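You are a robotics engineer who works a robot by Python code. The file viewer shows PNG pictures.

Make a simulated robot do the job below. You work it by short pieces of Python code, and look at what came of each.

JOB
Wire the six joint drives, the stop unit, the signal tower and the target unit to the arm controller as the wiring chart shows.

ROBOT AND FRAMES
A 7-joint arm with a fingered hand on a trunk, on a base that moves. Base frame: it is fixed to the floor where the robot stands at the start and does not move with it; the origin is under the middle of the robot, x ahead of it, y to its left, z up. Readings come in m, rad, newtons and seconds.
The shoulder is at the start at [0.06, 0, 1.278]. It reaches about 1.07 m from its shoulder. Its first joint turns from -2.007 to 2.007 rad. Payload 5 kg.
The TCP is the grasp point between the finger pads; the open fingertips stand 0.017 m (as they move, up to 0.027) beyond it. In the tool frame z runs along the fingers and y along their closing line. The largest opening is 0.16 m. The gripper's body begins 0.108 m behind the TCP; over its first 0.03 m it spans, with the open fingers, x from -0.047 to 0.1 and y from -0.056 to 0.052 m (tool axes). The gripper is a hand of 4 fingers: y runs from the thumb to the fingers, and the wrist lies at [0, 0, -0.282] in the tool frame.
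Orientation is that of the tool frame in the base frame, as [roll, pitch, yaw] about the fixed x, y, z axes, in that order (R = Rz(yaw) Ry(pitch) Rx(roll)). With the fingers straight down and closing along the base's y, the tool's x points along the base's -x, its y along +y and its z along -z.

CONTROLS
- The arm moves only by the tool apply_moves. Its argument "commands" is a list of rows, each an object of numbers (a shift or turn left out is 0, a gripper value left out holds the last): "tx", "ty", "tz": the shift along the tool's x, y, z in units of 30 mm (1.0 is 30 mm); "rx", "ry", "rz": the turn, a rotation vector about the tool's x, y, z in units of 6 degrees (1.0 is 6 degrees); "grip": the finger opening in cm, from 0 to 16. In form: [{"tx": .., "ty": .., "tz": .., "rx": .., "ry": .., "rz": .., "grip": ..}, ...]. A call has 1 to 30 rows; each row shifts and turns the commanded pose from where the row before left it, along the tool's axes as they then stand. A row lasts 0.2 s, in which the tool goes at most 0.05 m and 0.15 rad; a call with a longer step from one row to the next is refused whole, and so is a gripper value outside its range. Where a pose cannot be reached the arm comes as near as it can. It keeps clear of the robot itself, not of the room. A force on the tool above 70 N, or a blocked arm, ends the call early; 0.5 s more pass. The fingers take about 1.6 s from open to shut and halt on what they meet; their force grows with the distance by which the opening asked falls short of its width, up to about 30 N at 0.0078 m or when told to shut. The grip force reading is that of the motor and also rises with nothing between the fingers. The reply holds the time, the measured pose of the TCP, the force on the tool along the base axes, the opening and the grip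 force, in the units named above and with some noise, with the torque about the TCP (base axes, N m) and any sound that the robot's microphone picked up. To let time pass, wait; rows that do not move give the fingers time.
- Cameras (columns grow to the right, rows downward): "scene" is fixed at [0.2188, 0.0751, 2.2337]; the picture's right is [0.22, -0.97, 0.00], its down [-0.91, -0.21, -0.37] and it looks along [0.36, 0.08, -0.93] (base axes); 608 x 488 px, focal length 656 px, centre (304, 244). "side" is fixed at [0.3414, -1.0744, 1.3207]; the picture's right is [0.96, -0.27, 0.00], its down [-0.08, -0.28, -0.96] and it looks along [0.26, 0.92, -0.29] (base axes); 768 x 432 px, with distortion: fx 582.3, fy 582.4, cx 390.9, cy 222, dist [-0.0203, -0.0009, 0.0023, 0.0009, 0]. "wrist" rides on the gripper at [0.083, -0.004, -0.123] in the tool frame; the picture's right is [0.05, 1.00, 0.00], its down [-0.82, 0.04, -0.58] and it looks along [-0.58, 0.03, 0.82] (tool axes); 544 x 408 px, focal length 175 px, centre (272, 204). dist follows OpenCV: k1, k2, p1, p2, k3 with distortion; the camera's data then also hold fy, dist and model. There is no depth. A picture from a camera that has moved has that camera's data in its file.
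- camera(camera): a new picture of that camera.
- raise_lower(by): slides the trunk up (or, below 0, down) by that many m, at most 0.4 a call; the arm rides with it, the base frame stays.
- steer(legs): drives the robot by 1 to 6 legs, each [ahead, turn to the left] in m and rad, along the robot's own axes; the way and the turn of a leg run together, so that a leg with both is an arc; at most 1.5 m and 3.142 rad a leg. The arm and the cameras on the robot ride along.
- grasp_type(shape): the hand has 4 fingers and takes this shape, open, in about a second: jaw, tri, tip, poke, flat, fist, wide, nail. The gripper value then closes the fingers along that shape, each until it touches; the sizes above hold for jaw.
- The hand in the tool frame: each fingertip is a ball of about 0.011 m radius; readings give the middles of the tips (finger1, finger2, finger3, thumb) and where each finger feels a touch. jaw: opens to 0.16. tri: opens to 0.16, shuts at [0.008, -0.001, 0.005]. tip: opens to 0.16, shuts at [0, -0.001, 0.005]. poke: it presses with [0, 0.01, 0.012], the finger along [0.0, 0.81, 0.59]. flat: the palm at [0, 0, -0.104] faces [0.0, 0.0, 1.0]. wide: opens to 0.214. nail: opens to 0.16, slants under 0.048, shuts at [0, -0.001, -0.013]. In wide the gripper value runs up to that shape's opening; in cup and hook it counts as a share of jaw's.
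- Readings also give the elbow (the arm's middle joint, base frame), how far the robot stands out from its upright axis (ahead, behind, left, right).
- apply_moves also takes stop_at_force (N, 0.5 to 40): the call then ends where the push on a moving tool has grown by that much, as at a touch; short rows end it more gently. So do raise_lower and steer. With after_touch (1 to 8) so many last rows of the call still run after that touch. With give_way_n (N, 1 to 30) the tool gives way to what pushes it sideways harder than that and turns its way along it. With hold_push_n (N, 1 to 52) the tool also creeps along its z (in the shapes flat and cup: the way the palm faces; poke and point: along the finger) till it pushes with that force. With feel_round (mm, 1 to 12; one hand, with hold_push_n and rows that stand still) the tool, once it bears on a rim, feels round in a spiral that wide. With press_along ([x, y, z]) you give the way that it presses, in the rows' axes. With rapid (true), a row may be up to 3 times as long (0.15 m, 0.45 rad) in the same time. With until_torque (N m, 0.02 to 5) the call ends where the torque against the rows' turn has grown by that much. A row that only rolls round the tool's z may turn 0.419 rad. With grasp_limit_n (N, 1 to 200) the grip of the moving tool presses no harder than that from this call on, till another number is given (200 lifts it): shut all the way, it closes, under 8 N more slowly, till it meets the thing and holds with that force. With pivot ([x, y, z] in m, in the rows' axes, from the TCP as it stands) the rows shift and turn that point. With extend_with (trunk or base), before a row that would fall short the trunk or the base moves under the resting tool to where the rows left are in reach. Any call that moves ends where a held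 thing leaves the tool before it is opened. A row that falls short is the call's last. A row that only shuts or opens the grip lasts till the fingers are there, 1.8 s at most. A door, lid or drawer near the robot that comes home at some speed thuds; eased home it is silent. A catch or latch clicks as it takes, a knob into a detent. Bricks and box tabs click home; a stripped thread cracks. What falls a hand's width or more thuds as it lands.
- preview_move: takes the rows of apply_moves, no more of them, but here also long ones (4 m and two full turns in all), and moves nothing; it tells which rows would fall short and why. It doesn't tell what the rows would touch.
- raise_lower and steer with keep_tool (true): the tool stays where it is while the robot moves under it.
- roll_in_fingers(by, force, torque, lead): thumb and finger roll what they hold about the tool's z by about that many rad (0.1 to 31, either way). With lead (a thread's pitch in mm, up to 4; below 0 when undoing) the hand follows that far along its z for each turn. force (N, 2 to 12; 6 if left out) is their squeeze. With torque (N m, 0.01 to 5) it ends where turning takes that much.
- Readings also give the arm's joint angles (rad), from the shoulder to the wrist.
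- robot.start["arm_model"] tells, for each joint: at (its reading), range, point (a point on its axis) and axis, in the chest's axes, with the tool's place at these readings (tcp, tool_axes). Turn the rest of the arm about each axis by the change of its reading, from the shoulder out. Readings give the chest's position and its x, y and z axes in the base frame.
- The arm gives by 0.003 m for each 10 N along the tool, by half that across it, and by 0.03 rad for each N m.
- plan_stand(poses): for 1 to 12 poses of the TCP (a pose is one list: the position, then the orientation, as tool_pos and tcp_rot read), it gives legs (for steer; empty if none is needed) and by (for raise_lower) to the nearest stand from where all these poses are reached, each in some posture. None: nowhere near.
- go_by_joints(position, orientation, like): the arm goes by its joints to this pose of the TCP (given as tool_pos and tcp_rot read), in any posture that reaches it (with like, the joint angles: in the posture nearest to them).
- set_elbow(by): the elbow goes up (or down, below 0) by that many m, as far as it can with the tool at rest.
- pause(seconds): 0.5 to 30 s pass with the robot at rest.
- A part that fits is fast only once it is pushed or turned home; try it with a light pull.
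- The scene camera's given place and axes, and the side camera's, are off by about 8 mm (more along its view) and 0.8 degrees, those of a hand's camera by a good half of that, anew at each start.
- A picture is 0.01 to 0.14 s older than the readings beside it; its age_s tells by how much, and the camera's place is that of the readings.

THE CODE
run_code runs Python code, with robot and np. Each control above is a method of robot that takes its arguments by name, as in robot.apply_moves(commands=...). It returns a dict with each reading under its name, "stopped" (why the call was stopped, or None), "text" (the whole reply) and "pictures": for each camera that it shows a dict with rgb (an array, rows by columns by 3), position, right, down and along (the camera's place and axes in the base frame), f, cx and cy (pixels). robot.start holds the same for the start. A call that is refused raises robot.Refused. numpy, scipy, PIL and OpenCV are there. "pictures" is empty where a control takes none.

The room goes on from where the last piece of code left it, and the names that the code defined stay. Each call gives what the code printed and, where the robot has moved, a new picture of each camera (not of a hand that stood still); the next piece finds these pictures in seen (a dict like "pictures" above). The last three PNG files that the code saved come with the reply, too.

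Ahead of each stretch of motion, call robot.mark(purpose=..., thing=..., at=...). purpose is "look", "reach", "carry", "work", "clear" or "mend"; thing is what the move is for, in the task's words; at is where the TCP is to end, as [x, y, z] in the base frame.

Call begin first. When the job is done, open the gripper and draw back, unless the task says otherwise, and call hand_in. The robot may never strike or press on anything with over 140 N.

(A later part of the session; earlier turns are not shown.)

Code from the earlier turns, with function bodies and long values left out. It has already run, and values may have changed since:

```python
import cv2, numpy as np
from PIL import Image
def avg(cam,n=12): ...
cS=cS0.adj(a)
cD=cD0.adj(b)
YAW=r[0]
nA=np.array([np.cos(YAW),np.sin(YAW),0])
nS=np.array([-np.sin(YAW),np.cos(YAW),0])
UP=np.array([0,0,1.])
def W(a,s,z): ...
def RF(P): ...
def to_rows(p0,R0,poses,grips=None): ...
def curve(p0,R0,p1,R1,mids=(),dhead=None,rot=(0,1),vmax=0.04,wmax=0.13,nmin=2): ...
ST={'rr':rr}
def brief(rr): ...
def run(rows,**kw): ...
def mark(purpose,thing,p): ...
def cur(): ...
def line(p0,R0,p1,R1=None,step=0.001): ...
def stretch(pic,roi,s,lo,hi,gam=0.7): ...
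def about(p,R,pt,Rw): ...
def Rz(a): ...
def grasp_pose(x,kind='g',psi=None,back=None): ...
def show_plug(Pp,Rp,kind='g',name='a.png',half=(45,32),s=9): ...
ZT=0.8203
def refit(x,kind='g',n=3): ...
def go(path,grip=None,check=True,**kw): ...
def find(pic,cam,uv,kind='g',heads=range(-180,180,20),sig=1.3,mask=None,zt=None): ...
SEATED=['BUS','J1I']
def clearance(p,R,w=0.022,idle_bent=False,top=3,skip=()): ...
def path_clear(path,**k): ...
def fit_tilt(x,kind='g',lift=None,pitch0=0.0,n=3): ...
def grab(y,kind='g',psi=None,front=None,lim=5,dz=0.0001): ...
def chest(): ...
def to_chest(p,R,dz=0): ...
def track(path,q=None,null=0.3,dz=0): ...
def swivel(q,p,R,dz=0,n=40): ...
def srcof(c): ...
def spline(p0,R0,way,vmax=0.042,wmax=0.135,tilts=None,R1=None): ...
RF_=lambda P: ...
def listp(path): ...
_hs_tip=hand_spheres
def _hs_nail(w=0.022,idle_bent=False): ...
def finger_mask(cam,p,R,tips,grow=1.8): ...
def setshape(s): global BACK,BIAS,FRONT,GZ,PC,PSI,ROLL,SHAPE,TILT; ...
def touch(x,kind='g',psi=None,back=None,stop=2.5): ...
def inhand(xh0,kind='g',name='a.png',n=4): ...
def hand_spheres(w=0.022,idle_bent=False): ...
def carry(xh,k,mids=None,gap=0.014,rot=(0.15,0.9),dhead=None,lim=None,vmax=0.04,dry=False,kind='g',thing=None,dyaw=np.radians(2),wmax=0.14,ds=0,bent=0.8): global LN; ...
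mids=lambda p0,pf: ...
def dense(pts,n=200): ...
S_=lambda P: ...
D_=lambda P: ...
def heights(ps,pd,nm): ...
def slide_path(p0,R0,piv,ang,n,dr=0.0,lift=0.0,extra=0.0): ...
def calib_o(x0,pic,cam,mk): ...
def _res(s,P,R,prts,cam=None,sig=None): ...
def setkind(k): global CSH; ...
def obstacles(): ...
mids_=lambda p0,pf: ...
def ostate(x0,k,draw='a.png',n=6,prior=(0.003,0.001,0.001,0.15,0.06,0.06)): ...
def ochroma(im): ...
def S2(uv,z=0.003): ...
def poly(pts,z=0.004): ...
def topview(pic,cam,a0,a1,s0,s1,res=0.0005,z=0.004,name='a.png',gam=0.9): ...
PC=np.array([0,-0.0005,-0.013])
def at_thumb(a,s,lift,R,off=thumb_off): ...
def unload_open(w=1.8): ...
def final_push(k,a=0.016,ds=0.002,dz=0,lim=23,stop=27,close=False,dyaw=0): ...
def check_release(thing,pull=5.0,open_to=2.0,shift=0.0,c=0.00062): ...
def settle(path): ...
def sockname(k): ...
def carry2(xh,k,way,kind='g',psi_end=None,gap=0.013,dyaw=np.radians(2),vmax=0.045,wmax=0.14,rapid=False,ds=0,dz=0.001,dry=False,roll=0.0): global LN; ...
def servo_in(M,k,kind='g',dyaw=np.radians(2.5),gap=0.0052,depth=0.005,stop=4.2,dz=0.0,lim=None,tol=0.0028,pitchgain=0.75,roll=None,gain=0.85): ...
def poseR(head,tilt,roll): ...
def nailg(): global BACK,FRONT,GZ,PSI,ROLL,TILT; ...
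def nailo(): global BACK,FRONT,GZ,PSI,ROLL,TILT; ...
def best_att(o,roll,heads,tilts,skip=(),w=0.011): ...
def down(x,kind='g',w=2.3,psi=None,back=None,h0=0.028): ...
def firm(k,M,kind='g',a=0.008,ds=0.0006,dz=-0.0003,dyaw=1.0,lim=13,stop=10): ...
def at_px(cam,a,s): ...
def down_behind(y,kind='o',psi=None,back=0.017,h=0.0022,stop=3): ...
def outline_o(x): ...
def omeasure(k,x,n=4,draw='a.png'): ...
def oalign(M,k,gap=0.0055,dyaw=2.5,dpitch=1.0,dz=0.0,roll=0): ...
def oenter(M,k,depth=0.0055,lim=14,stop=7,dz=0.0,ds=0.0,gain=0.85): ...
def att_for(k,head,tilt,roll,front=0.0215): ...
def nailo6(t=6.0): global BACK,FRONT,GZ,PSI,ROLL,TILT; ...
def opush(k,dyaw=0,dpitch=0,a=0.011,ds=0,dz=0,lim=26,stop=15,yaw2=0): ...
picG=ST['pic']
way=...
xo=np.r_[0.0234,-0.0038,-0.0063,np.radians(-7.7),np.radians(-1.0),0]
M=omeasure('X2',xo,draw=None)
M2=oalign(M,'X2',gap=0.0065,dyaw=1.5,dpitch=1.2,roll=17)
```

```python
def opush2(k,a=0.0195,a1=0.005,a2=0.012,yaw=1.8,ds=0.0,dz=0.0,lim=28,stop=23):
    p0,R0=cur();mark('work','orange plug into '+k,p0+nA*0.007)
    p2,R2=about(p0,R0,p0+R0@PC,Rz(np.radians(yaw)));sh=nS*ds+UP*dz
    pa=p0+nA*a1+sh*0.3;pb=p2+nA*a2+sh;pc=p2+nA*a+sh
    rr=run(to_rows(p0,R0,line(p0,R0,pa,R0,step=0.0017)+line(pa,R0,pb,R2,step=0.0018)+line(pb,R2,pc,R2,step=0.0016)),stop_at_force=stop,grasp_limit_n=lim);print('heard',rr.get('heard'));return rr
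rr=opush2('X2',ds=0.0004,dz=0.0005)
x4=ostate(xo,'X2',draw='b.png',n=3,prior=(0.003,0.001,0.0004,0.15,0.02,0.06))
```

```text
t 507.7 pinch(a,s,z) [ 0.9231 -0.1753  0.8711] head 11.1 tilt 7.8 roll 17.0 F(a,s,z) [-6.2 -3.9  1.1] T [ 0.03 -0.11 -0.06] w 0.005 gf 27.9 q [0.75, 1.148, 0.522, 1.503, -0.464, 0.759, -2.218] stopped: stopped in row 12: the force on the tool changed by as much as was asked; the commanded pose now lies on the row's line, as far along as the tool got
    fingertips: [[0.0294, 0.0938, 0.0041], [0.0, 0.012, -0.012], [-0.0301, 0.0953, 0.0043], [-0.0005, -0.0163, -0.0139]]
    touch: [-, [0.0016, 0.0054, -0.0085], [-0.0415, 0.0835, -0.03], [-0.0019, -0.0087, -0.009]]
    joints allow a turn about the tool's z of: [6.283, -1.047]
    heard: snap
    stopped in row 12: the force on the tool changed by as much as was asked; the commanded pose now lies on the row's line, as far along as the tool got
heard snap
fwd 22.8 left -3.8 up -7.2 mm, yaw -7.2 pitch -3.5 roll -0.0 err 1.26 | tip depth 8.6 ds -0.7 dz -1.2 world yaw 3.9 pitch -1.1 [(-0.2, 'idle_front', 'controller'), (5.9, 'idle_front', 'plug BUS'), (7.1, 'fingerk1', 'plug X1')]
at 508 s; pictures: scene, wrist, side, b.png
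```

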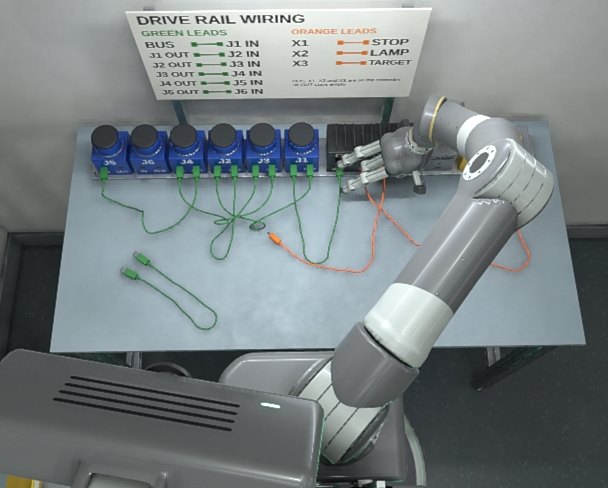

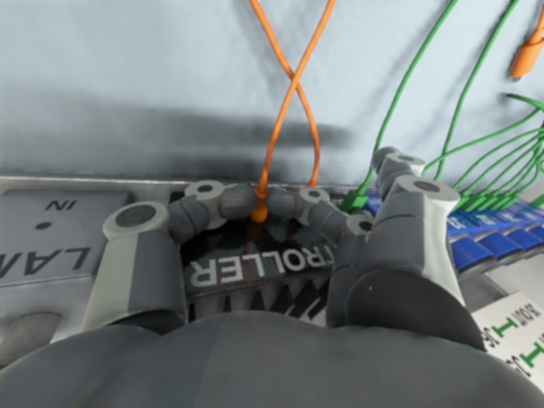

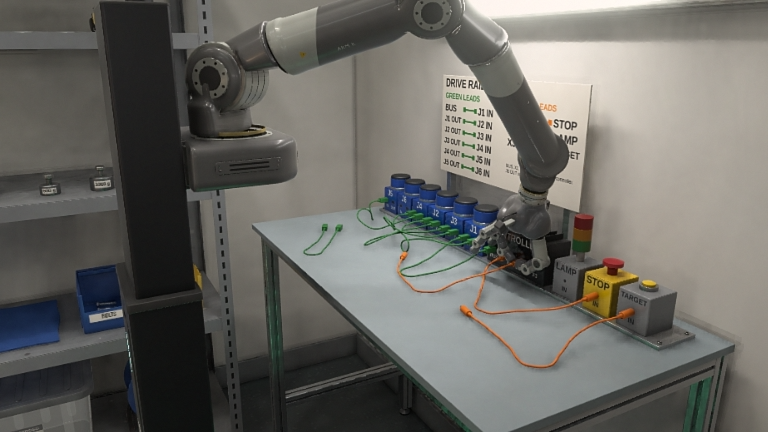

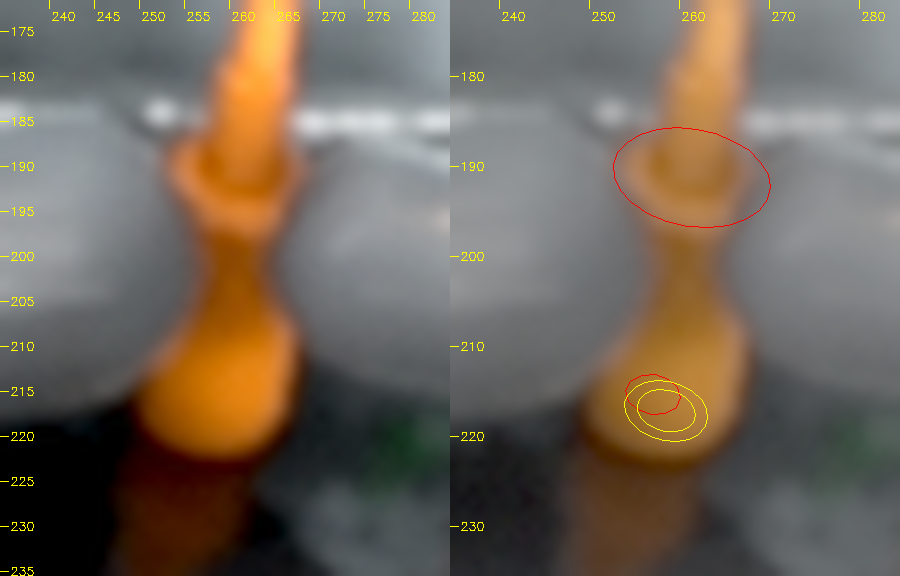

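```python
ok=check_release('orange lead in X2',pull=5.0,open_to=2.1,shift=0.0)
if ok: SEATED.append('X2')
picD=avg('side',12);picS=avg('scene',12)
xAb=find(picD,cD,(466,311),'o',heads=(80,90,100))
xC1=find(picS,cS,(274,238),'o',heads=(30,45,60))
topview(picS,cS,0.60,0.92,-0.30,0.20,res=0.0005,name='a.png')
nailo6(3.0);PSI=np.radians(13)
pg,Rg=grasp_pose(xAb,'o');p0,R0=cur();pt=pg+UP*0.03
path=curve(p0,R0,pt,Rg,mids=[p0+UP*0.075-nA*0.035-nS*0.018,p0+UP*0.08-nA*0.14-nS*0.04,pt+UP*0.07],rot=(0.2,0.97),vmax=0.044,wmax=0.14)
listp(path);print([clearance(*q,w=0.022,top=1) for q in path[:8]]);t=robot.preview_move(commands=to_rows(p0,R0,path+[(pg,Rg)]))['text'];print(t)
print(track(path+[(pg,Rg)]).round(2)[-3:])
```

```text
t 508.5 pinch(a,s,z) [ 0.9228 -0.1743  0.8726] head 11.0 tilt 7.8 roll 16.8 F(a,s,z) [ 7.5 -2.  -1.6] T [ 0.02  0.08 -0.07] w 0.0045 gf 28.0 q [0.752, 1.141, 0.522, 1.511, -0.464, 0.757, -2.217] stopped: None
    fingertips: [[0.0294, 0.0938, 0.0041], [0.0, 0.012, -0.012], [-0.0301, 0.0953, 0.0043], [-0.0005, -0.0163, -0.0139]]
    touch: [-, [0.002, 0.0048, -0.0085], -, [-0.0017, -0.0078, -0.0074]]
    joints allow a turn about the tool's z of: [6.283, -1.047]
pull 7.5 N, moved 0.5 mm
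t 510.2 pinch(a,s,z) [ 0.9205 -0.1736  0.8725] head 11.3 tilt 7.8 roll 16.8 F(a,s,z) [0.5 0.8 1. ] T [0.01 0.01 0.02] w 0.0215 gf 0.0 q [0.752, 1.14, 0.522, 1.515, -0.464, 0.757, -2.217] stopped: None
    fingertips: [[0.0304, 0.1235, -0.0137], [-0.0001, 0.0215, -0.012], [-0.03, 0.1227, -0.0141], [0.0, -0.0246, -0.0142]]
    joints allow a turn about the tool's z of: [6.283, -1.047]
found [ 0.7274 -0.2623] head 82.8 err 1.65
found [0.7803 0.0783] head 45.9 err 0.49
[[ 0.912 -0.177  0.888 11.276]
 [ 0.888 -0.186  0.912 11.276]
 [ 0.865 -0.195  0.925 17.186]
 [ 0.846 -0.202  0.932 24.983]
 [ 0.827 -0.21   0.936 32.792]
 [ 0.808 -0.219  0.937 40.613]
 [ 0.789 -0.229  0.935 48.445]
 [ 0.773 -0.238  0.93  56.29 ]
 [ 0.758 -0.247  0.923 64.145]
 [ 0.746 -0.256  0.914 72.012]
 [ 0.736 -0.263  0.902 79.889]
 [ 0.73  -0.268  0.887 87.778]
 [ 0.727 -0.271  0.874 94.097]
 [ 0.726 -0.272  0.862 95.799]]
[[(10.8, 'thumbk2', 'controller')], [(36.0, 'thumbk1', 'controller')], [(53.0, 'thumbk2', 'controller')], [(64.0, 'thumbk2', 'controller')], [(74.9, 'thumbk2', 'controller')], [(86.3, 'thumbk2', 'controller')], [(97.0, 'thumbk2', 'controller')], [(107.1, 'thumbk2', 'controller')]]
would fall short: row 13, 14 (row 13: joint 7 at its end (1 is at the shoulder); short by 0.009 m and 0.07 rad; another posture of the arm reaches the last pose; with extend_with the robot looks for a place from which the rows are in reach)
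fingertips at the last pose, as now bent (base frame): [[0.664, -0.165, 0.831], [0.751, -0.102, 0.83], [0.645, -0.108, 0.834], [0.793, -0.088, 0.831]]
[[ 0.63  0.84  0.05  2.01 -0.12  0.39 -3.89]
 [ 0.63  0.87  0.04  2.   -0.1   0.37 -3.92]
 [ 0.62  0.95  0.04  1.97 -0.08  0.32 -3.92]]
at 510 s; pictures: scene, wrist, side, a.png
```

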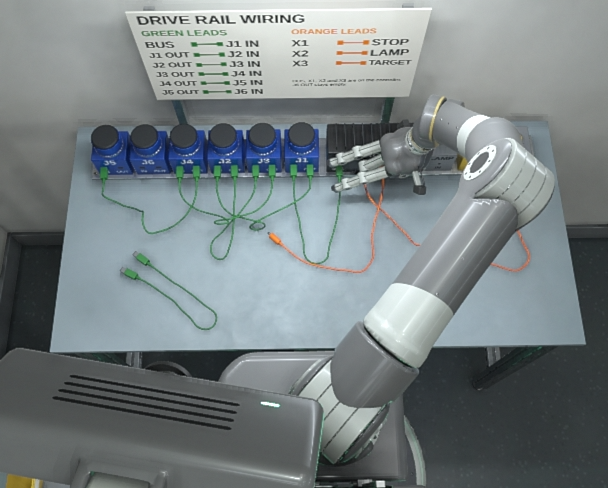

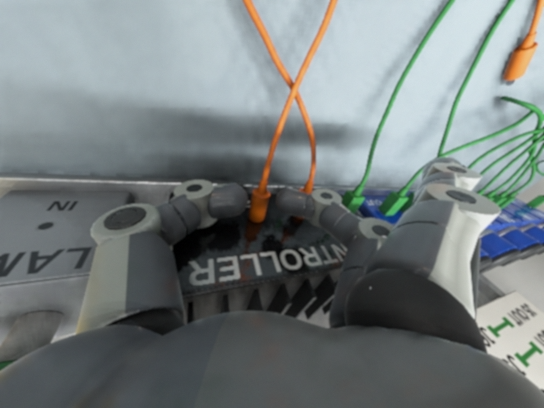

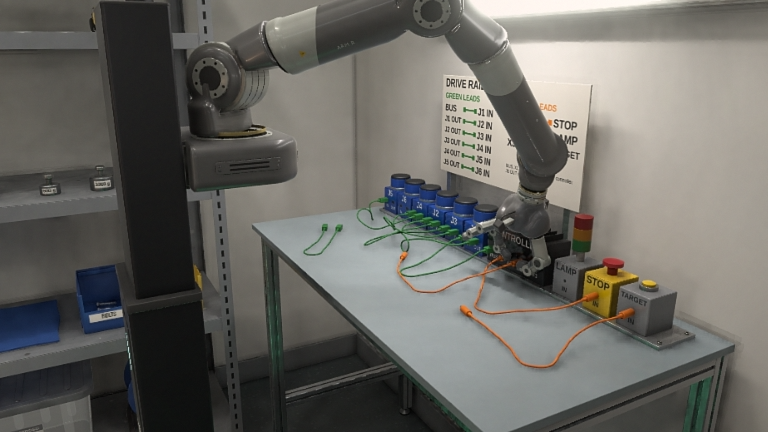

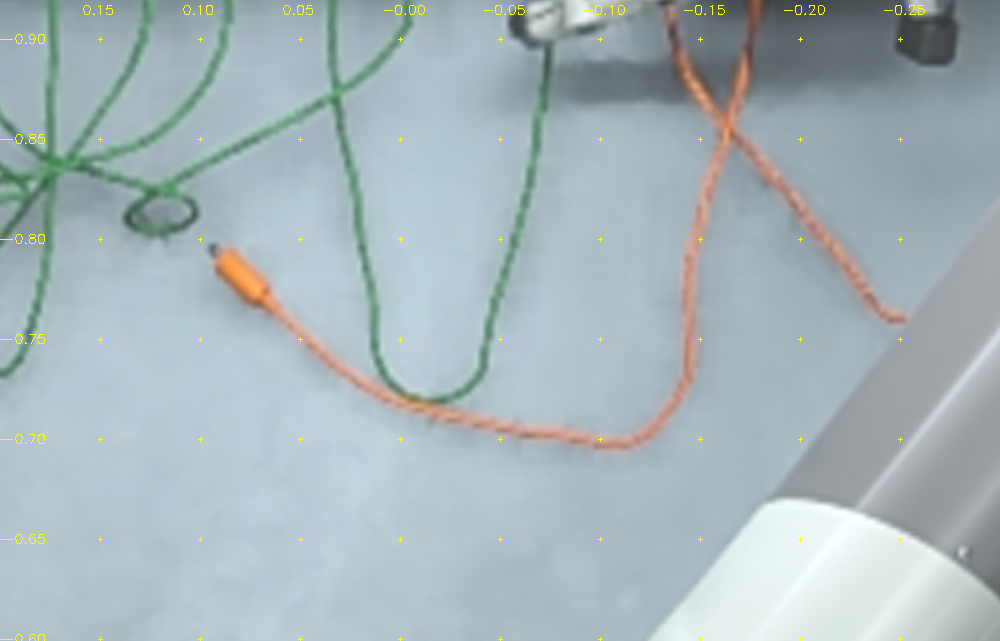

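```python
a_=cS.onz(np.array([416.3,258.2]),ZT+0.007);b_=cS.onz(np.array([433,260.2]),ZT+0.007);d_=RF_(a_-b_);print(RF((a_+b_)/2),np.degrees(np.arctan2(d_[1],d_[0])))
xAb=np.r_[W(0.7225,-0.2625,ZT)[:2],YAW+np.radians(89)]
p0,R0=cur()
for psi in (13,):
  for wm,rot in ((0.14,(0.15,0.7)),(0.10,(0.15,0.97)),(0.075,(0.15,0.97))):
    pg,Rg=grasp_pose(xAb,'o',psi=np.radians(psi));pt=pg+UP*0.03
    path=curve(p0,R0,pt,Rg,mids=[p0+UP*0.075-nA*0.035-nS*0.018,p0+UP*0.08-nA*0.14-nS*0.04,pt+UP*0.07],rot=rot,vmax=0.044,wmax=wm)
    print(psi,wm,len(path),robot.preview_move(commands=to_rows(p0,R0,path+line(pt,Rg,pg,step=0.01)))['text'].split('\n')[0])
q=track(path+[(pg,Rg)])[-1];sw=swivel(q,pg,Rg);print(sw[::4].round(2))
```

```text
[ 0.7243 -0.2612  0.8273] 81.84852861596198
13 0.14 16 would fall short: row 12, 13, 14 (row 12: joint 7 at its end (1 is at the shoulder); short by 0.003 m and 0.035 rad; another posture of the arm reaches the last pose; with extend_with the robot looks for a place from which the rows are in reach)
13 0.1 19 would fall short: row 16, 17, 18 (row 16: joint 7 at its end (1 is at the shoulder); short by 0.003 m and 0.035 rad; another posture of the arm reaches the last pose; with extend_with the robot looks for a place from which the rows are in reach)
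13 0.075 25 would fall short: row 22, 23, 24 (row 22: joint 7 at its end (1 is at the shoulder); short by 0.005 m and 0.035 rad; another posture of the arm reaches the last pose; with extend_with the robot looks for a place from which the rows are in reach)
[[-0.39  1.64 -1.18  1.97  1.32  1.53 -5.42]
 [-0.31  1.48 -1.06  1.97  1.29  1.31 -5.37]
 [-0.21  1.33 -0.93  1.97  1.25  1.09 -5.31]
 [-0.1   1.2  -0.78  1.97  1.18  0.89 -5.23]
 [ 0.03  1.1  -0.63  1.97  1.09  0.72 -5.12]
 [ 0.17  1.03 -0.47  1.97  0.96  0.57 -4.99]
 [ 0.29  0.99 -0.34  1.97  0.79  0.46 -4.82]
 [ 0.39  0.96 -0.23  1.97  0.59  0.39 -4.64]
 [ 0.47  0.95 -0.13  1.97  0.38  0.35 -4.44]
 [ 0.55  0.94 -0.05  1.97  0.16  0.32 -4.24]
 [ 0.63  0.94  0.05  1.97 -0.13  0.32 -3.99]
 [ 0.7   0.95  0.12  1.97 -0.36  0.33 -3.79]
 [ 0.77  0.96  0.2   1.97 -0.59  0.35 -3.6 ]
 [ 0.86  0.98  0.3   1.97 -0.82  0.4  -3.43]
 [ 0.96  1.01  0.41  1.97 -1.05  0.48 -3.29]
 [ 1.07  1.06  0.54  1.97 -1.27  0.59 -3.19]
 [ 1.2   1.13  0.68  1.97 -1.47  0.73 -3.14]
 [ 1.31  1.23  0.82  1.97 -1.65  0.89 -3.14]
 [ 1.41  1.35  0.95  1.97 -1.82  1.07 -3.18]
 [ 1.5   1.48  1.06  1.97 -1.98  1.26 -3.24]]
at 510 s; pictures: scene, wrist, side
```

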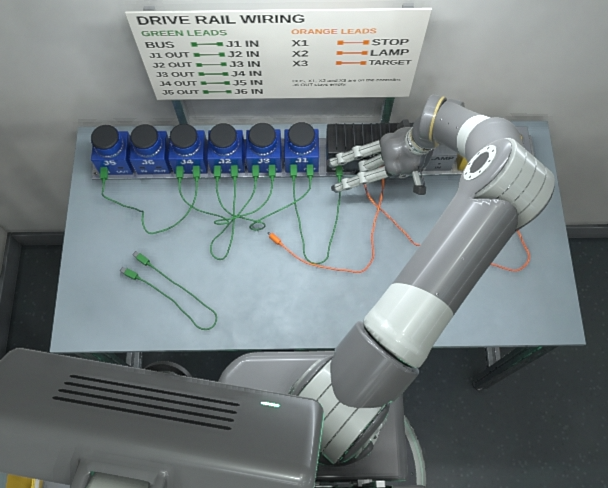

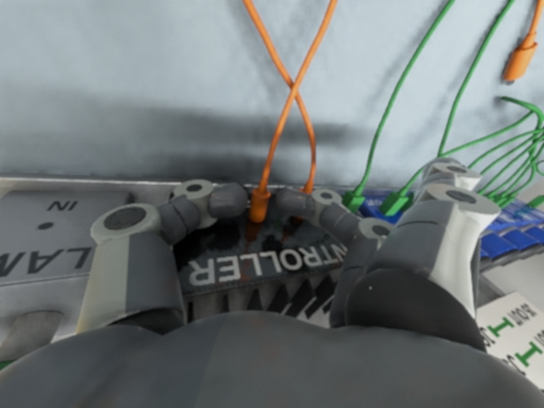

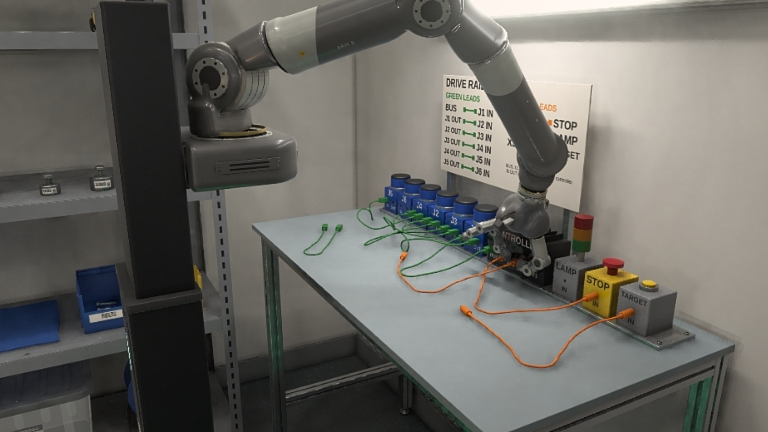

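```python
xAb=np.r_[W(0.7245,-0.2615,ZT)[:2],YAW+np.radians(82.5)]
pg,Rg=grasp_pose(xAb,'o')
print([l for l in ST['rr']['text'].split('\n') if l.startswith('trunk')])
for dz in (-0.1,0,0.05,0.10):
    for h in (0.0,0.03):
        q=track(path[:-1]+[(pg+UP*h,Rg)]*3,dz=dz)[-1];sw=swivel(q,pg+UP*h,Rg,dz=dz,n=60);i=sw[:,6].argmax();print(dz,h,sw[i].round(2), 'q3 at q7=-2.9:',np.round(np.interp(-2.9,sw[:i+1,6],sw[:i+1,2]),2))
```

```text
['trunk travel left (down, up): [-0.889, 0.101]']
-0.1 0.0 [ 1.45  1.11  1.04  2.06 -1.56  1.07 -3.15] q3 at q7=-2.9: 1.04
-0.1 0.03 [ 1.5   1.11  1.14  2.08 -1.58  1.17 -3.19] q3 at q7=-2.9: 1.14
0 0.0 [ 1.26  1.18  0.76  1.98 -1.57  0.81 -3.02] q3 at q7=-2.9: 0.76
0 0.03 [ 1.33  1.17  0.86  2.01 -1.59  0.9  -3.06] q3 at q7=-2.9: 0.86
0.05 0.0 [ 1.17  1.25  0.64  1.91 -1.57  0.7  -2.96] q3 at q7=-2.9: 0.64
0.05 0.03 [ 1.21  1.2   0.69  1.95 -1.55  0.74 -3.  ] q3 at q7=-2.9: 0.69
0.1 0.0 [ 1.09  1.33  0.54  1.83 -1.57  0.6  -2.91] q3 at q7=-2.9: 0.54
0.1 0.03 [ 1.12  1.27  0.58  1.88 -1.55  0.64 -2.94] q3 at q7=-2.9: 0.58
at 510 s; pictures: none, as the robot has not moved
```

```python
p0,R0=cur();p1=p0-nA*0.02+UP*0.004-nS*0.002
print(clearance(p1,R0,w=0.022),[clearance(p1+UP*h,R0,w=0.022,top=1) for h in (0.02,0.05,0.1)])
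mark('clear','orange lead in X2',p1+UP*0.1)
rr=run(to_rows(p0,R0,line(p0,R0,p1,step=0.011)))
rr=robot.raise_lower(by=0.098);ST['rr']=rr;brief(rr);print([l for l in rr['text'].split('\n') if l.startswith('trunk')])
p0,R0=cur()
for psi in (13,11,9):
    pg,Rg=grasp_pose(xAb,'o',psi=np.radians(psi));pt=pg+UP*0.025
    path=curve(p0,R0,pt,Rg,mids=[p0-nA*0.08-UP*0.01,pt+UP*0.06+nA*0.02],rot=(0.05,0.97),vmax=0.044,wmax=0.13)
    print(psi,len(path),path_clear(path,w=0.022),robot.preview_move(commands=to_rows(p0,R0,path+line(pt,Rg,pg,step=0.01)))['text'].split('\n')[0])
```

```text
[(11.9, 'thumb', 'relief X2'), (12.4, 'thumb', 'plug X2'), (18.6, 'fingerk1', 'relief X1')] [[(18.9, 'thumb', 'plug X2')], [(21.6, 'thumbk2', 'controller')], [(29.3, 'thumbk1', 'controller')]]
t 511.1 pinch(a,s,z) [ 0.8996 -0.1762  0.8772] head 11.3 tilt 7.9 roll 16.9 F(a,s,z) [-0.1  0.6  0.3] T [ 0.01 -0.04  0.02] w 0.0217 gf 0.0 q [0.787, 1.108, 0.525, 1.59, -0.459, 0.717, -2.211] stopped: None
    fingertips: [[0.0298, 0.1254, -0.0159], [-0.0001, 0.0215, -0.012], [-0.0302, 0.1236, -0.0143], [0.0, -0.0246, -0.0142]]
    joints allow a turn about the tool's z of: [6.283, -1.047]
t 512.8 pinch(a,s,z) [ 0.9012 -0.1765  0.9736] head 11.2 tilt 7.7 roll 16.9 F(a,s,z) [ 0.4 -0.2  0.1] T [-0.04 -0.02  0.  ] w 0.0217 gf 0.3 q [0.785, 1.105, 0.524, 1.59, -0.456, 0.723, -2.215] stopped: None
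    fingertips: [[0.0298, 0.1254, -0.0159], [-0.0001, 0.0215, -0.012], [-0.0302, 0.1236, -0.0143], [0.0, -0.0246, -0.0142]]
['trunk travel left (down, up): [-0.987, 0.003]']
13 14 (39.0, 'thumbk1', 'controller') every row is in reach
11 14 (38.9, 'thumbk1', 'controller') every row is in reach
9 14 (38.9, 'thumbk1', 'controller') every row is in reach
at 513 s; pictures: scene, wrist, side
```

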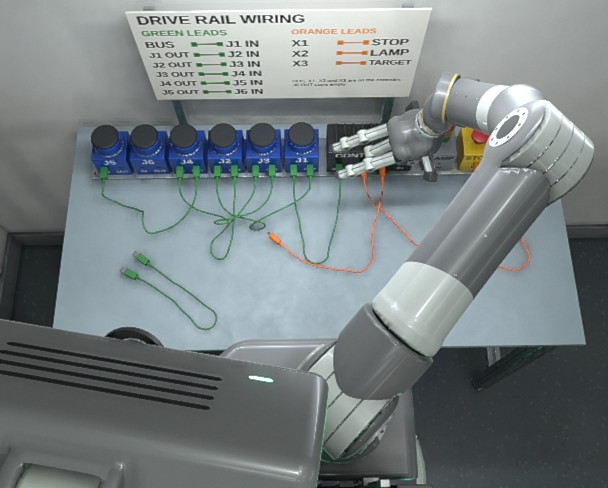

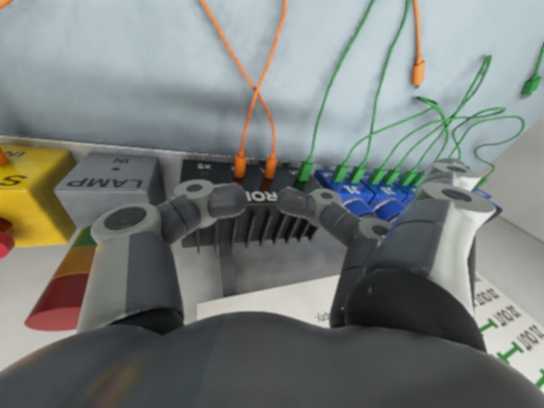

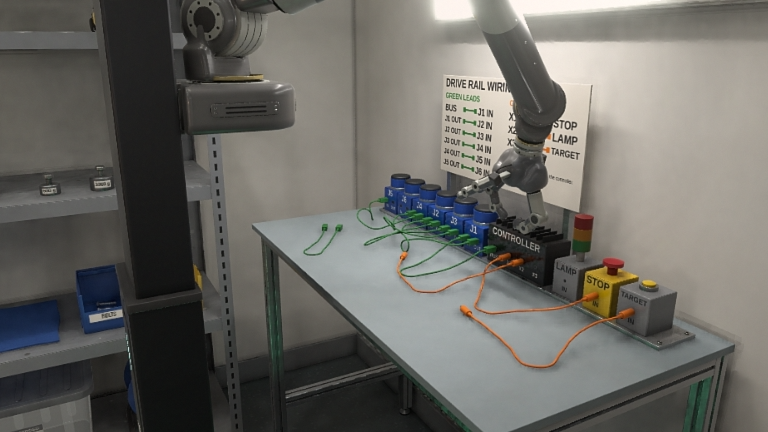

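```python
pg,Rg=grasp_pose(xAb,'o');pt=pg+UP*0.025
path=curve(p0,R0,pt,Rg,mids=[p0-nA*0.08-UP*0.01,pt+UP*0.06+nA*0.02],rot=(0.05,0.97),vmax=0.044,wmax=0.125)
mark('reach','orange lead from TARGET, for X3',pg)
rr=go(path+[path[-1]],grip=2.3)
xAb,_=refit(xAb,'o');y,xh=fit_tilt(xAb,'o');show_plug(*ST['plug'],'o','a.png',half=(60,32),s=7)
picD=avg('side',12);picS=avg('scene',12)
def drawbox(pic,cam,sc=8,half=45,lo=10,hi=200):
    c=cam.proj(ST['p']+ST['R']@np.array([-0.03,0,-0.125]));roi=np.array([int(c[0])-half,int(c[1])-half,int(c[0])+half,int(c[1])+half]);b=stretch(pic,roi,sc,lo,hi).copy()
    V=np.array([[x,y_,z] for x in(-0.066,-0.04) for y_ in(-0.015,0.015) for z in(-0.158,-0.112)]);U=np.round((cam.proj(V@ST['R'].T+ST['p'])-roi[:2]+0.5)*sc).astype(int)
    for i in range(8):
        for j in range(i):
            if bin(i^j).count('1')==1: cv2.line(b,tuple(U[i]),tuple(U[j]),(255,0,0),1)
    return b
Image.fromarray(np.hstack([drawbox(picD,cD),drawbox(picS,cS)])).save('b.png')
```

```text
t 516.1 pinch(a,s,z) [ 0.7235 -0.2722  0.8564] head 95.6 tilt 3.2 roll 0.9 F(a,s,z) [-0.9  0.4  0.1] T [0. 0. 0.] w 0.0228 gf 0.0 q [0.956, 1.196, 0.398, 1.868, -1.264, 0.442, -3.011] stopped: None
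    fingertips: [[0.0298, 0.1254, -0.0159], [0.0001, 0.0219, -0.0119], [-0.0302, 0.1236, -0.0143], [0.0, -0.0246, -0.0142]]
    joints allow a turn about the tool's z of: [6.283, 0.0]
plug [ 0.7268 -0.2618] head 81.2 err 1.12 front rel pinch [ 24.1  -8.2 -30.1]
plug [ 0.727  -0.2615  0.8203] head 80.9 pitch 0.4 roll 0.0 | rel. hand yaw -14.7 along 25.6 across -2.1 up -29.9 err 0.56
at 516 s; pictures: scene, wrist, side, a.png, b.png
```

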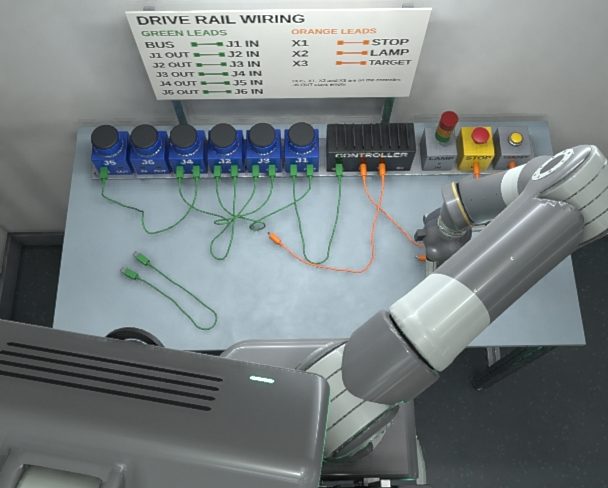

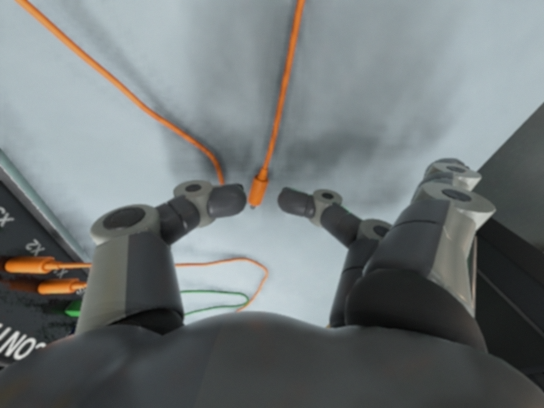

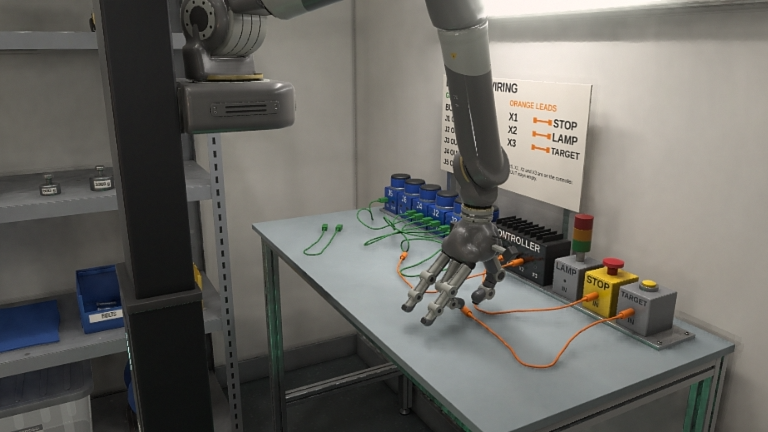

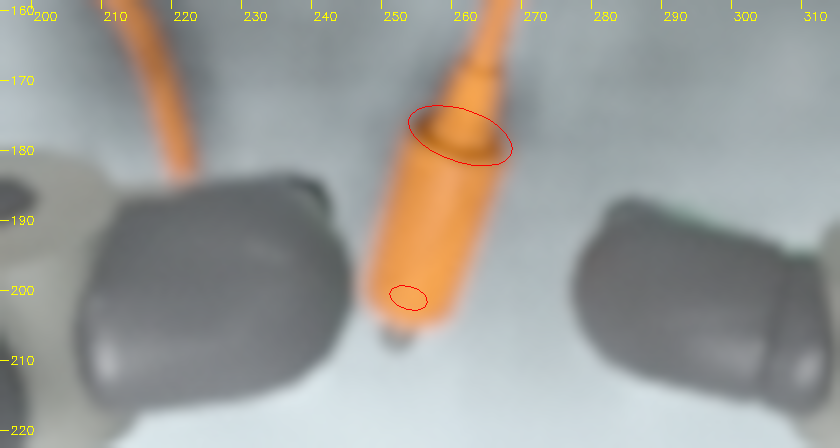

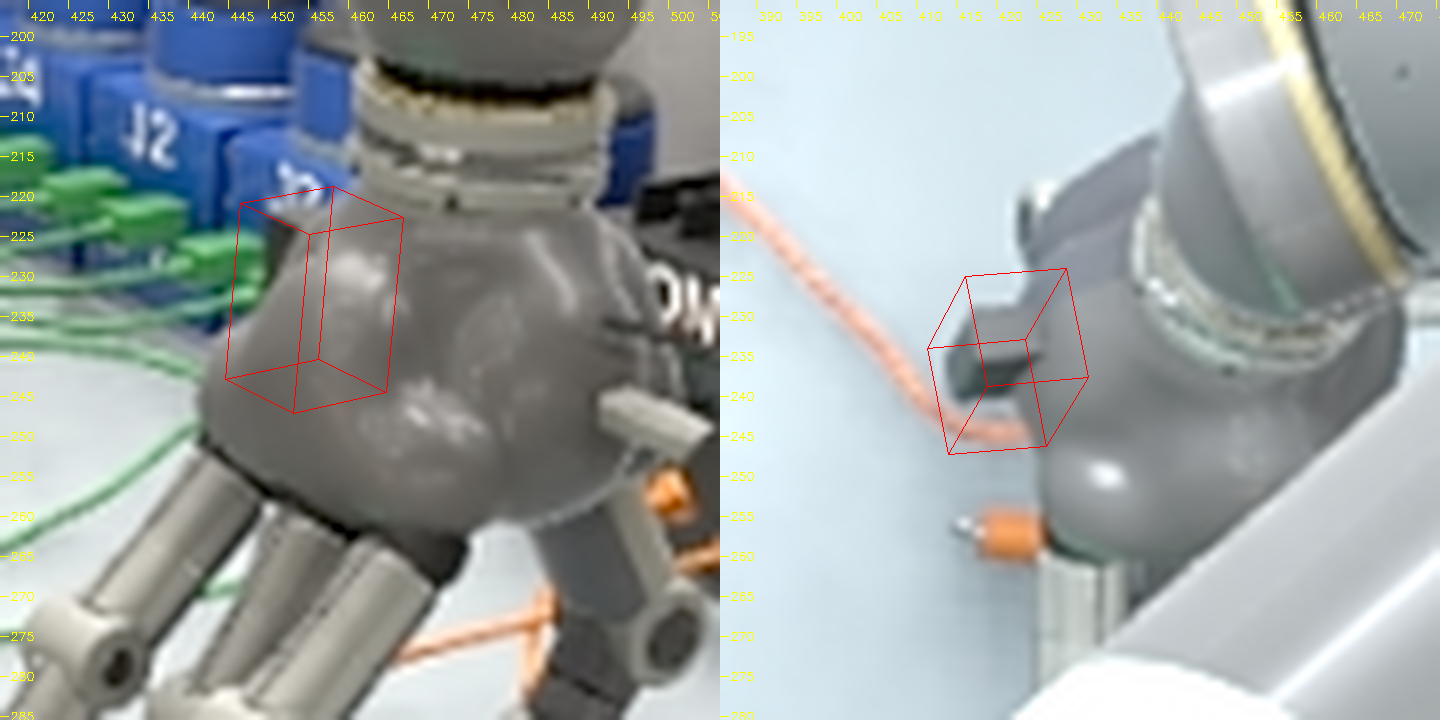

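```python
im=topview(ST['pic'],ST['cam'],0.68,0.81,-0.34,-0.20,res=0.0002,z=0.002,name=None)
pg,Rg=grasp_pose(y,'o')
for P,r_ in (((0,-0.025,-0.0146),0.0125),((0,-0.048,-0.0205),0.0125),((0,0.0215,-0.0117),0.010)):
    c=RF_(pg+Rg@np.array(P));cv2.circle(im,(int((-0.20-c[1])/0.0002),int((0.81-c[0])/0.0002)),int(r_/0.0002),(255,0,0),1)
Image.fromarray(im).save('a.png')
_hs_old=_hs_tip
def _hs_tip(w=0.022,idle_bent=False):
    H=[h for h in _hs_old(w,idle_bent) if h[0]!='box']
    return H+[('box',np.array([-0.061,y_,z]),0.003) for y_ in(-0.007,0.007) for z in np.linspace(-0.154,-0.114,6)]
print(len(hand_spheres(0.01,True)),[h for h in hand_spheres(0.01,True) if h[0]=='box'][:1])
```

```text
146 [('box', array([-0.061, -0.007, -0.154]), 0.003)]
at 516 s; pictures: a.png
```

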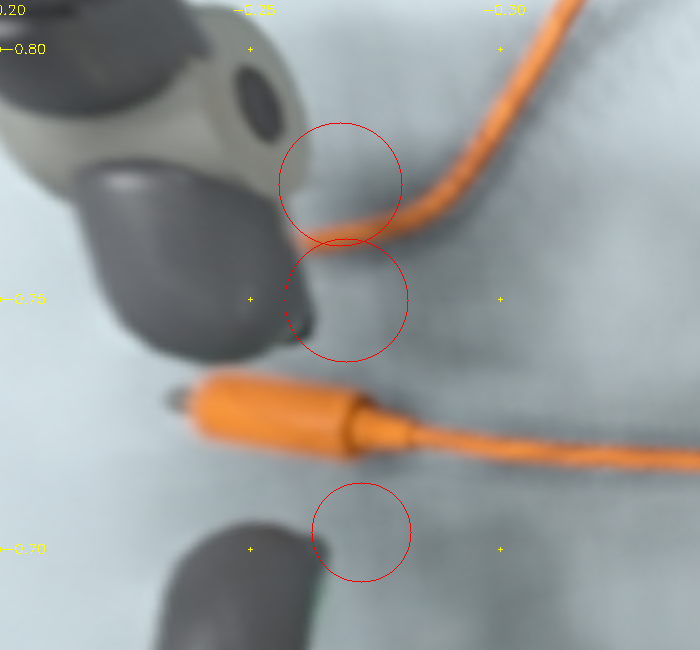

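```python
y[3]=0
pg,Rg=grasp_pose(y,'o');p0,R0=cur();ps=curve(p0,R0,pg+UP*0.004,Rg,vmax=0.009)
rows=to_rows(p0,R0,ps,[2.0]*len(ps));t=robot.preview_move(commands=rows+[dict(tz=0.2)])['text'];print(t)
if t.startswith('every'):
    rr=run(rows)
    xh0=grab(y,'o',psi=np.radians(13),front=0.0234,lim=5,dz=-0.0002)
    xh=inhand(xh0,'o');picG=ST['pic']
```

```text
every row is in reach
fingertips at the last pose, as now bent (base frame): [[0.659, -0.159, 0.831], [0.748, -0.099, 0.828], [0.641, -0.101, 0.834], [0.792, -0.085, 0.829]]
t 517.3 pinch(a,s,z) [ 0.7267 -0.2705  0.835 ] head 94.1 tilt 2.6 roll 0.9 F(a,s,z) [ 0.1 -0.4  0.3] T [ 0.   -0.04 -0.02] w 0.0199 gf 0.1 q [0.918, 1.237, 0.363, 1.831, -1.279, 0.41, -2.941] stopped: None
    fingertips: [[0.0298, 0.1237, -0.0146], [0.0001, 0.0201, -0.0121], [-0.0297, 0.122, -0.012], [-0.0001, -0.0229, -0.0141]]
    joints allow a turn about the tool's z of: [6.283, 0.0]
t 518.9 pinch(a,s,z) [ 0.7269 -0.2689  0.8327] head 94.3 tilt 3.0 roll 0.7 F(a,s,z) [-0.5 -0.5  1. ] T [ 0.02 -0.07  0.01] w 0.0202 gf 0.0 q [0.929, 1.248, 0.37, 1.826, -1.274, 0.41, -2.958] stopped: stopped in row 6: the force on the tool changed by as much as was asked; the commanded pose now lies on the row's line, as far along as the tool got
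    fingertips: [[0.03, 0.1232, -0.013], [0.0001, 0.0201, -0.0121], [-0.0297, 0.122, -0.012], [-0.0001, -0.0229, -0.0141]]
    joints allow a turn about the tool's z of: [6.283, 0.0]
    stopped in row 6: the force on the tool changed by as much as was asked; the commanded pose now lies on the row's line, as far along as the tool got
plug [ 0.7274 -0.2613  0.8208] head 81.4 pitch -1.0 roll 0.0 | rel. hand yaw -12.6 along 22.4 across -0.3 up -4.5 err 0.66
t 520.6 pinch(a,s,z) [ 0.7254 -0.2709  0.8329] head 94.3 tilt 2.8 roll 1.7 F(a,s,z) [-3.4  0.3  4.4] T [-0.07  0.53  0.01] w 0.0091 gf 5.4 q [0.925, 1.246, 0.37, 1.822, -1.271, 0.431, -2.971] stopped: None
    mean force: [-2.07, -0.6, 2.9]
    fingertips: [[0.0302, 0.1149, -0.0074], [-0.0002, 0.0148, -0.0114], [-0.0297, 0.1103, -0.004], [-0.0003, -0.0191, -0.0145]]
    touch: [[0.0317, 0.1157, 0.0017], [0.0018, 0.0048, -0.0103], [-0.0296, 0.1112, 0.0049], [-0.0012, -0.0095, -0.0103]]
    joints allow a turn about the tool's z of: [6.283, 0.0]
in hand fwd 23.3 left -4.7 up -4.8 mm, yaw -8.5 pitch -1.5 roll -0.0 tip [33.2 -6.2 -5.1] err 0.65
at 521 s; pictures: scene, wrist, side, a.png
```

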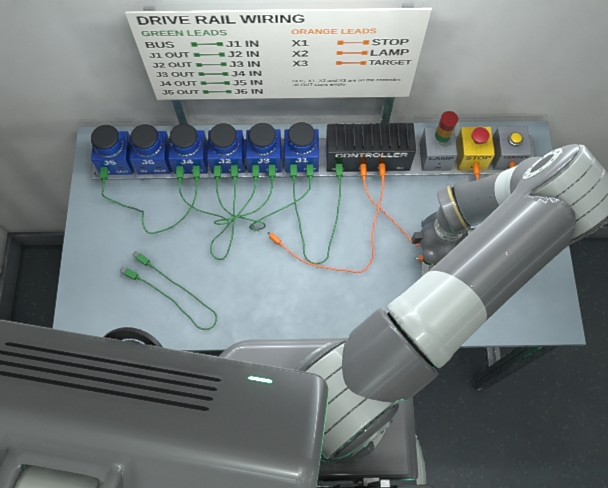

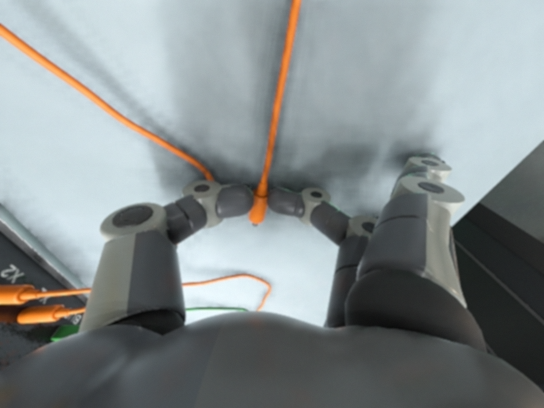

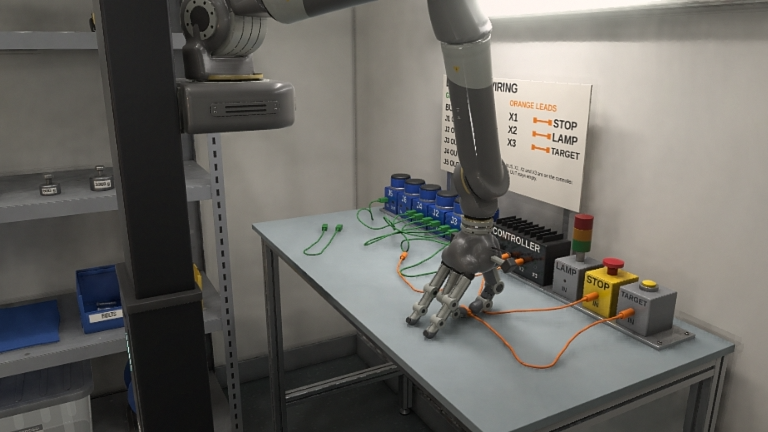

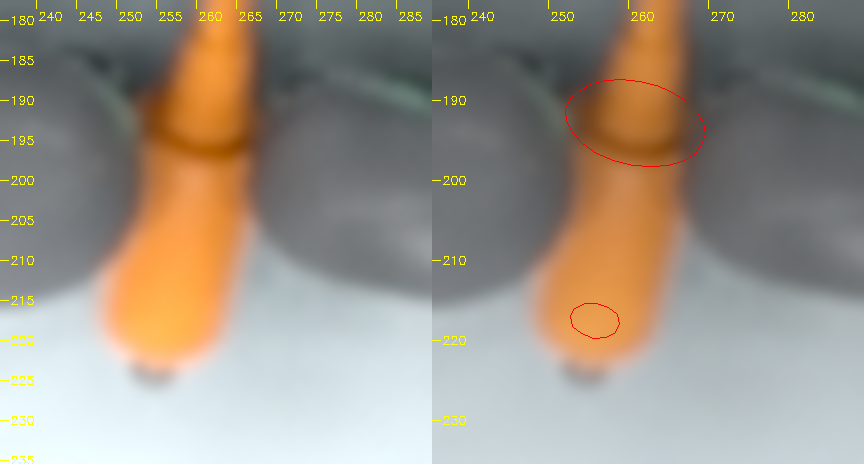

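```python
xo=np.r_[0.0233,-0.0046,-0.0050,np.radians(-8.3),np.radians(-1.0),0]
way=[(0.730,-0.267,0.872,82),(0.770,-0.247,0.915,55),(0.838,-0.223,0.917,24),(0.878,-0.216,0.887,None)]
M=carry2(xo,'X3',way,'o',gap=0.012,dyaw=np.radians(1.5),dz=0.0025,vmax=0.034,wmax=0.125,roll=17)
if M is not None:
    M=omeasure('X3',xo)
    roi=np.array([240,180,275,242]);Image.fromarray(np.hstack([stretch(picG,roi,12,15,230),stretch(ST['pic'],roi,12,15,230)])).save('b.png')
```

```text
17 rows, clearance (10.3, 'idle_front', 'plug X1')
t 524.3 pinch(a,s,z) [ 0.9021 -0.2159  0.8746] head 10.7 tilt 8.1 roll 16.6 F(a,s,z) [-0.1  0.   0.3] T [-0.01 -0.06 -0.03] w 0.009 gf 4.6 q [0.848, 1.367, 0.56, 1.393, -0.644, 0.71, -2.197] stopped: None
    fingertips: [[0.0301, 0.1102, -0.0036], [0.0001, 0.0131, -0.0124], [-0.0299, 0.106, -0.0013], [-0.0003, -0.0191, -0.0145]]
    touch: [-, [0.001, 0.0046, -0.01], -, [-0.0002, -0.0085, -0.0092]]
    joints allow a turn about the tool's z of: [6.283, -1.047]
hand fwd 24.6 left -4.4 up -5.9 mm, yaw -7.2 pitch -4.5 roll 0.0 tip [34.4 -5.6 -6.7] 1.16
sock d [-0.04  0.57] +- [0.05 0.07] 0.69 | socket - tip (a,s,z) mm [ 9.93 -0.95 -3.24] plug yaw 3.6 pitch -1.8 roll 16.9 idle gap 23.0 thumb gap 29.1
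free fit fwd 23.7 left -4.3 up -5.0 mm, yaw -7.2 pitch -4.4 roll 0.0 1.24
sock d [-0.04  0.47] +- [0.05 0.06] 0.71 | socket - tip mm [11.13  0.08 -4.57] plug yaw 1.6 pitch 1.3 [(10.6, 'idle_front', 'plug X1'), (14.8, 'fingerk1', 'relief X2')]
at 524 s; pictures: scene, wrist, side, a.png, b.png
```

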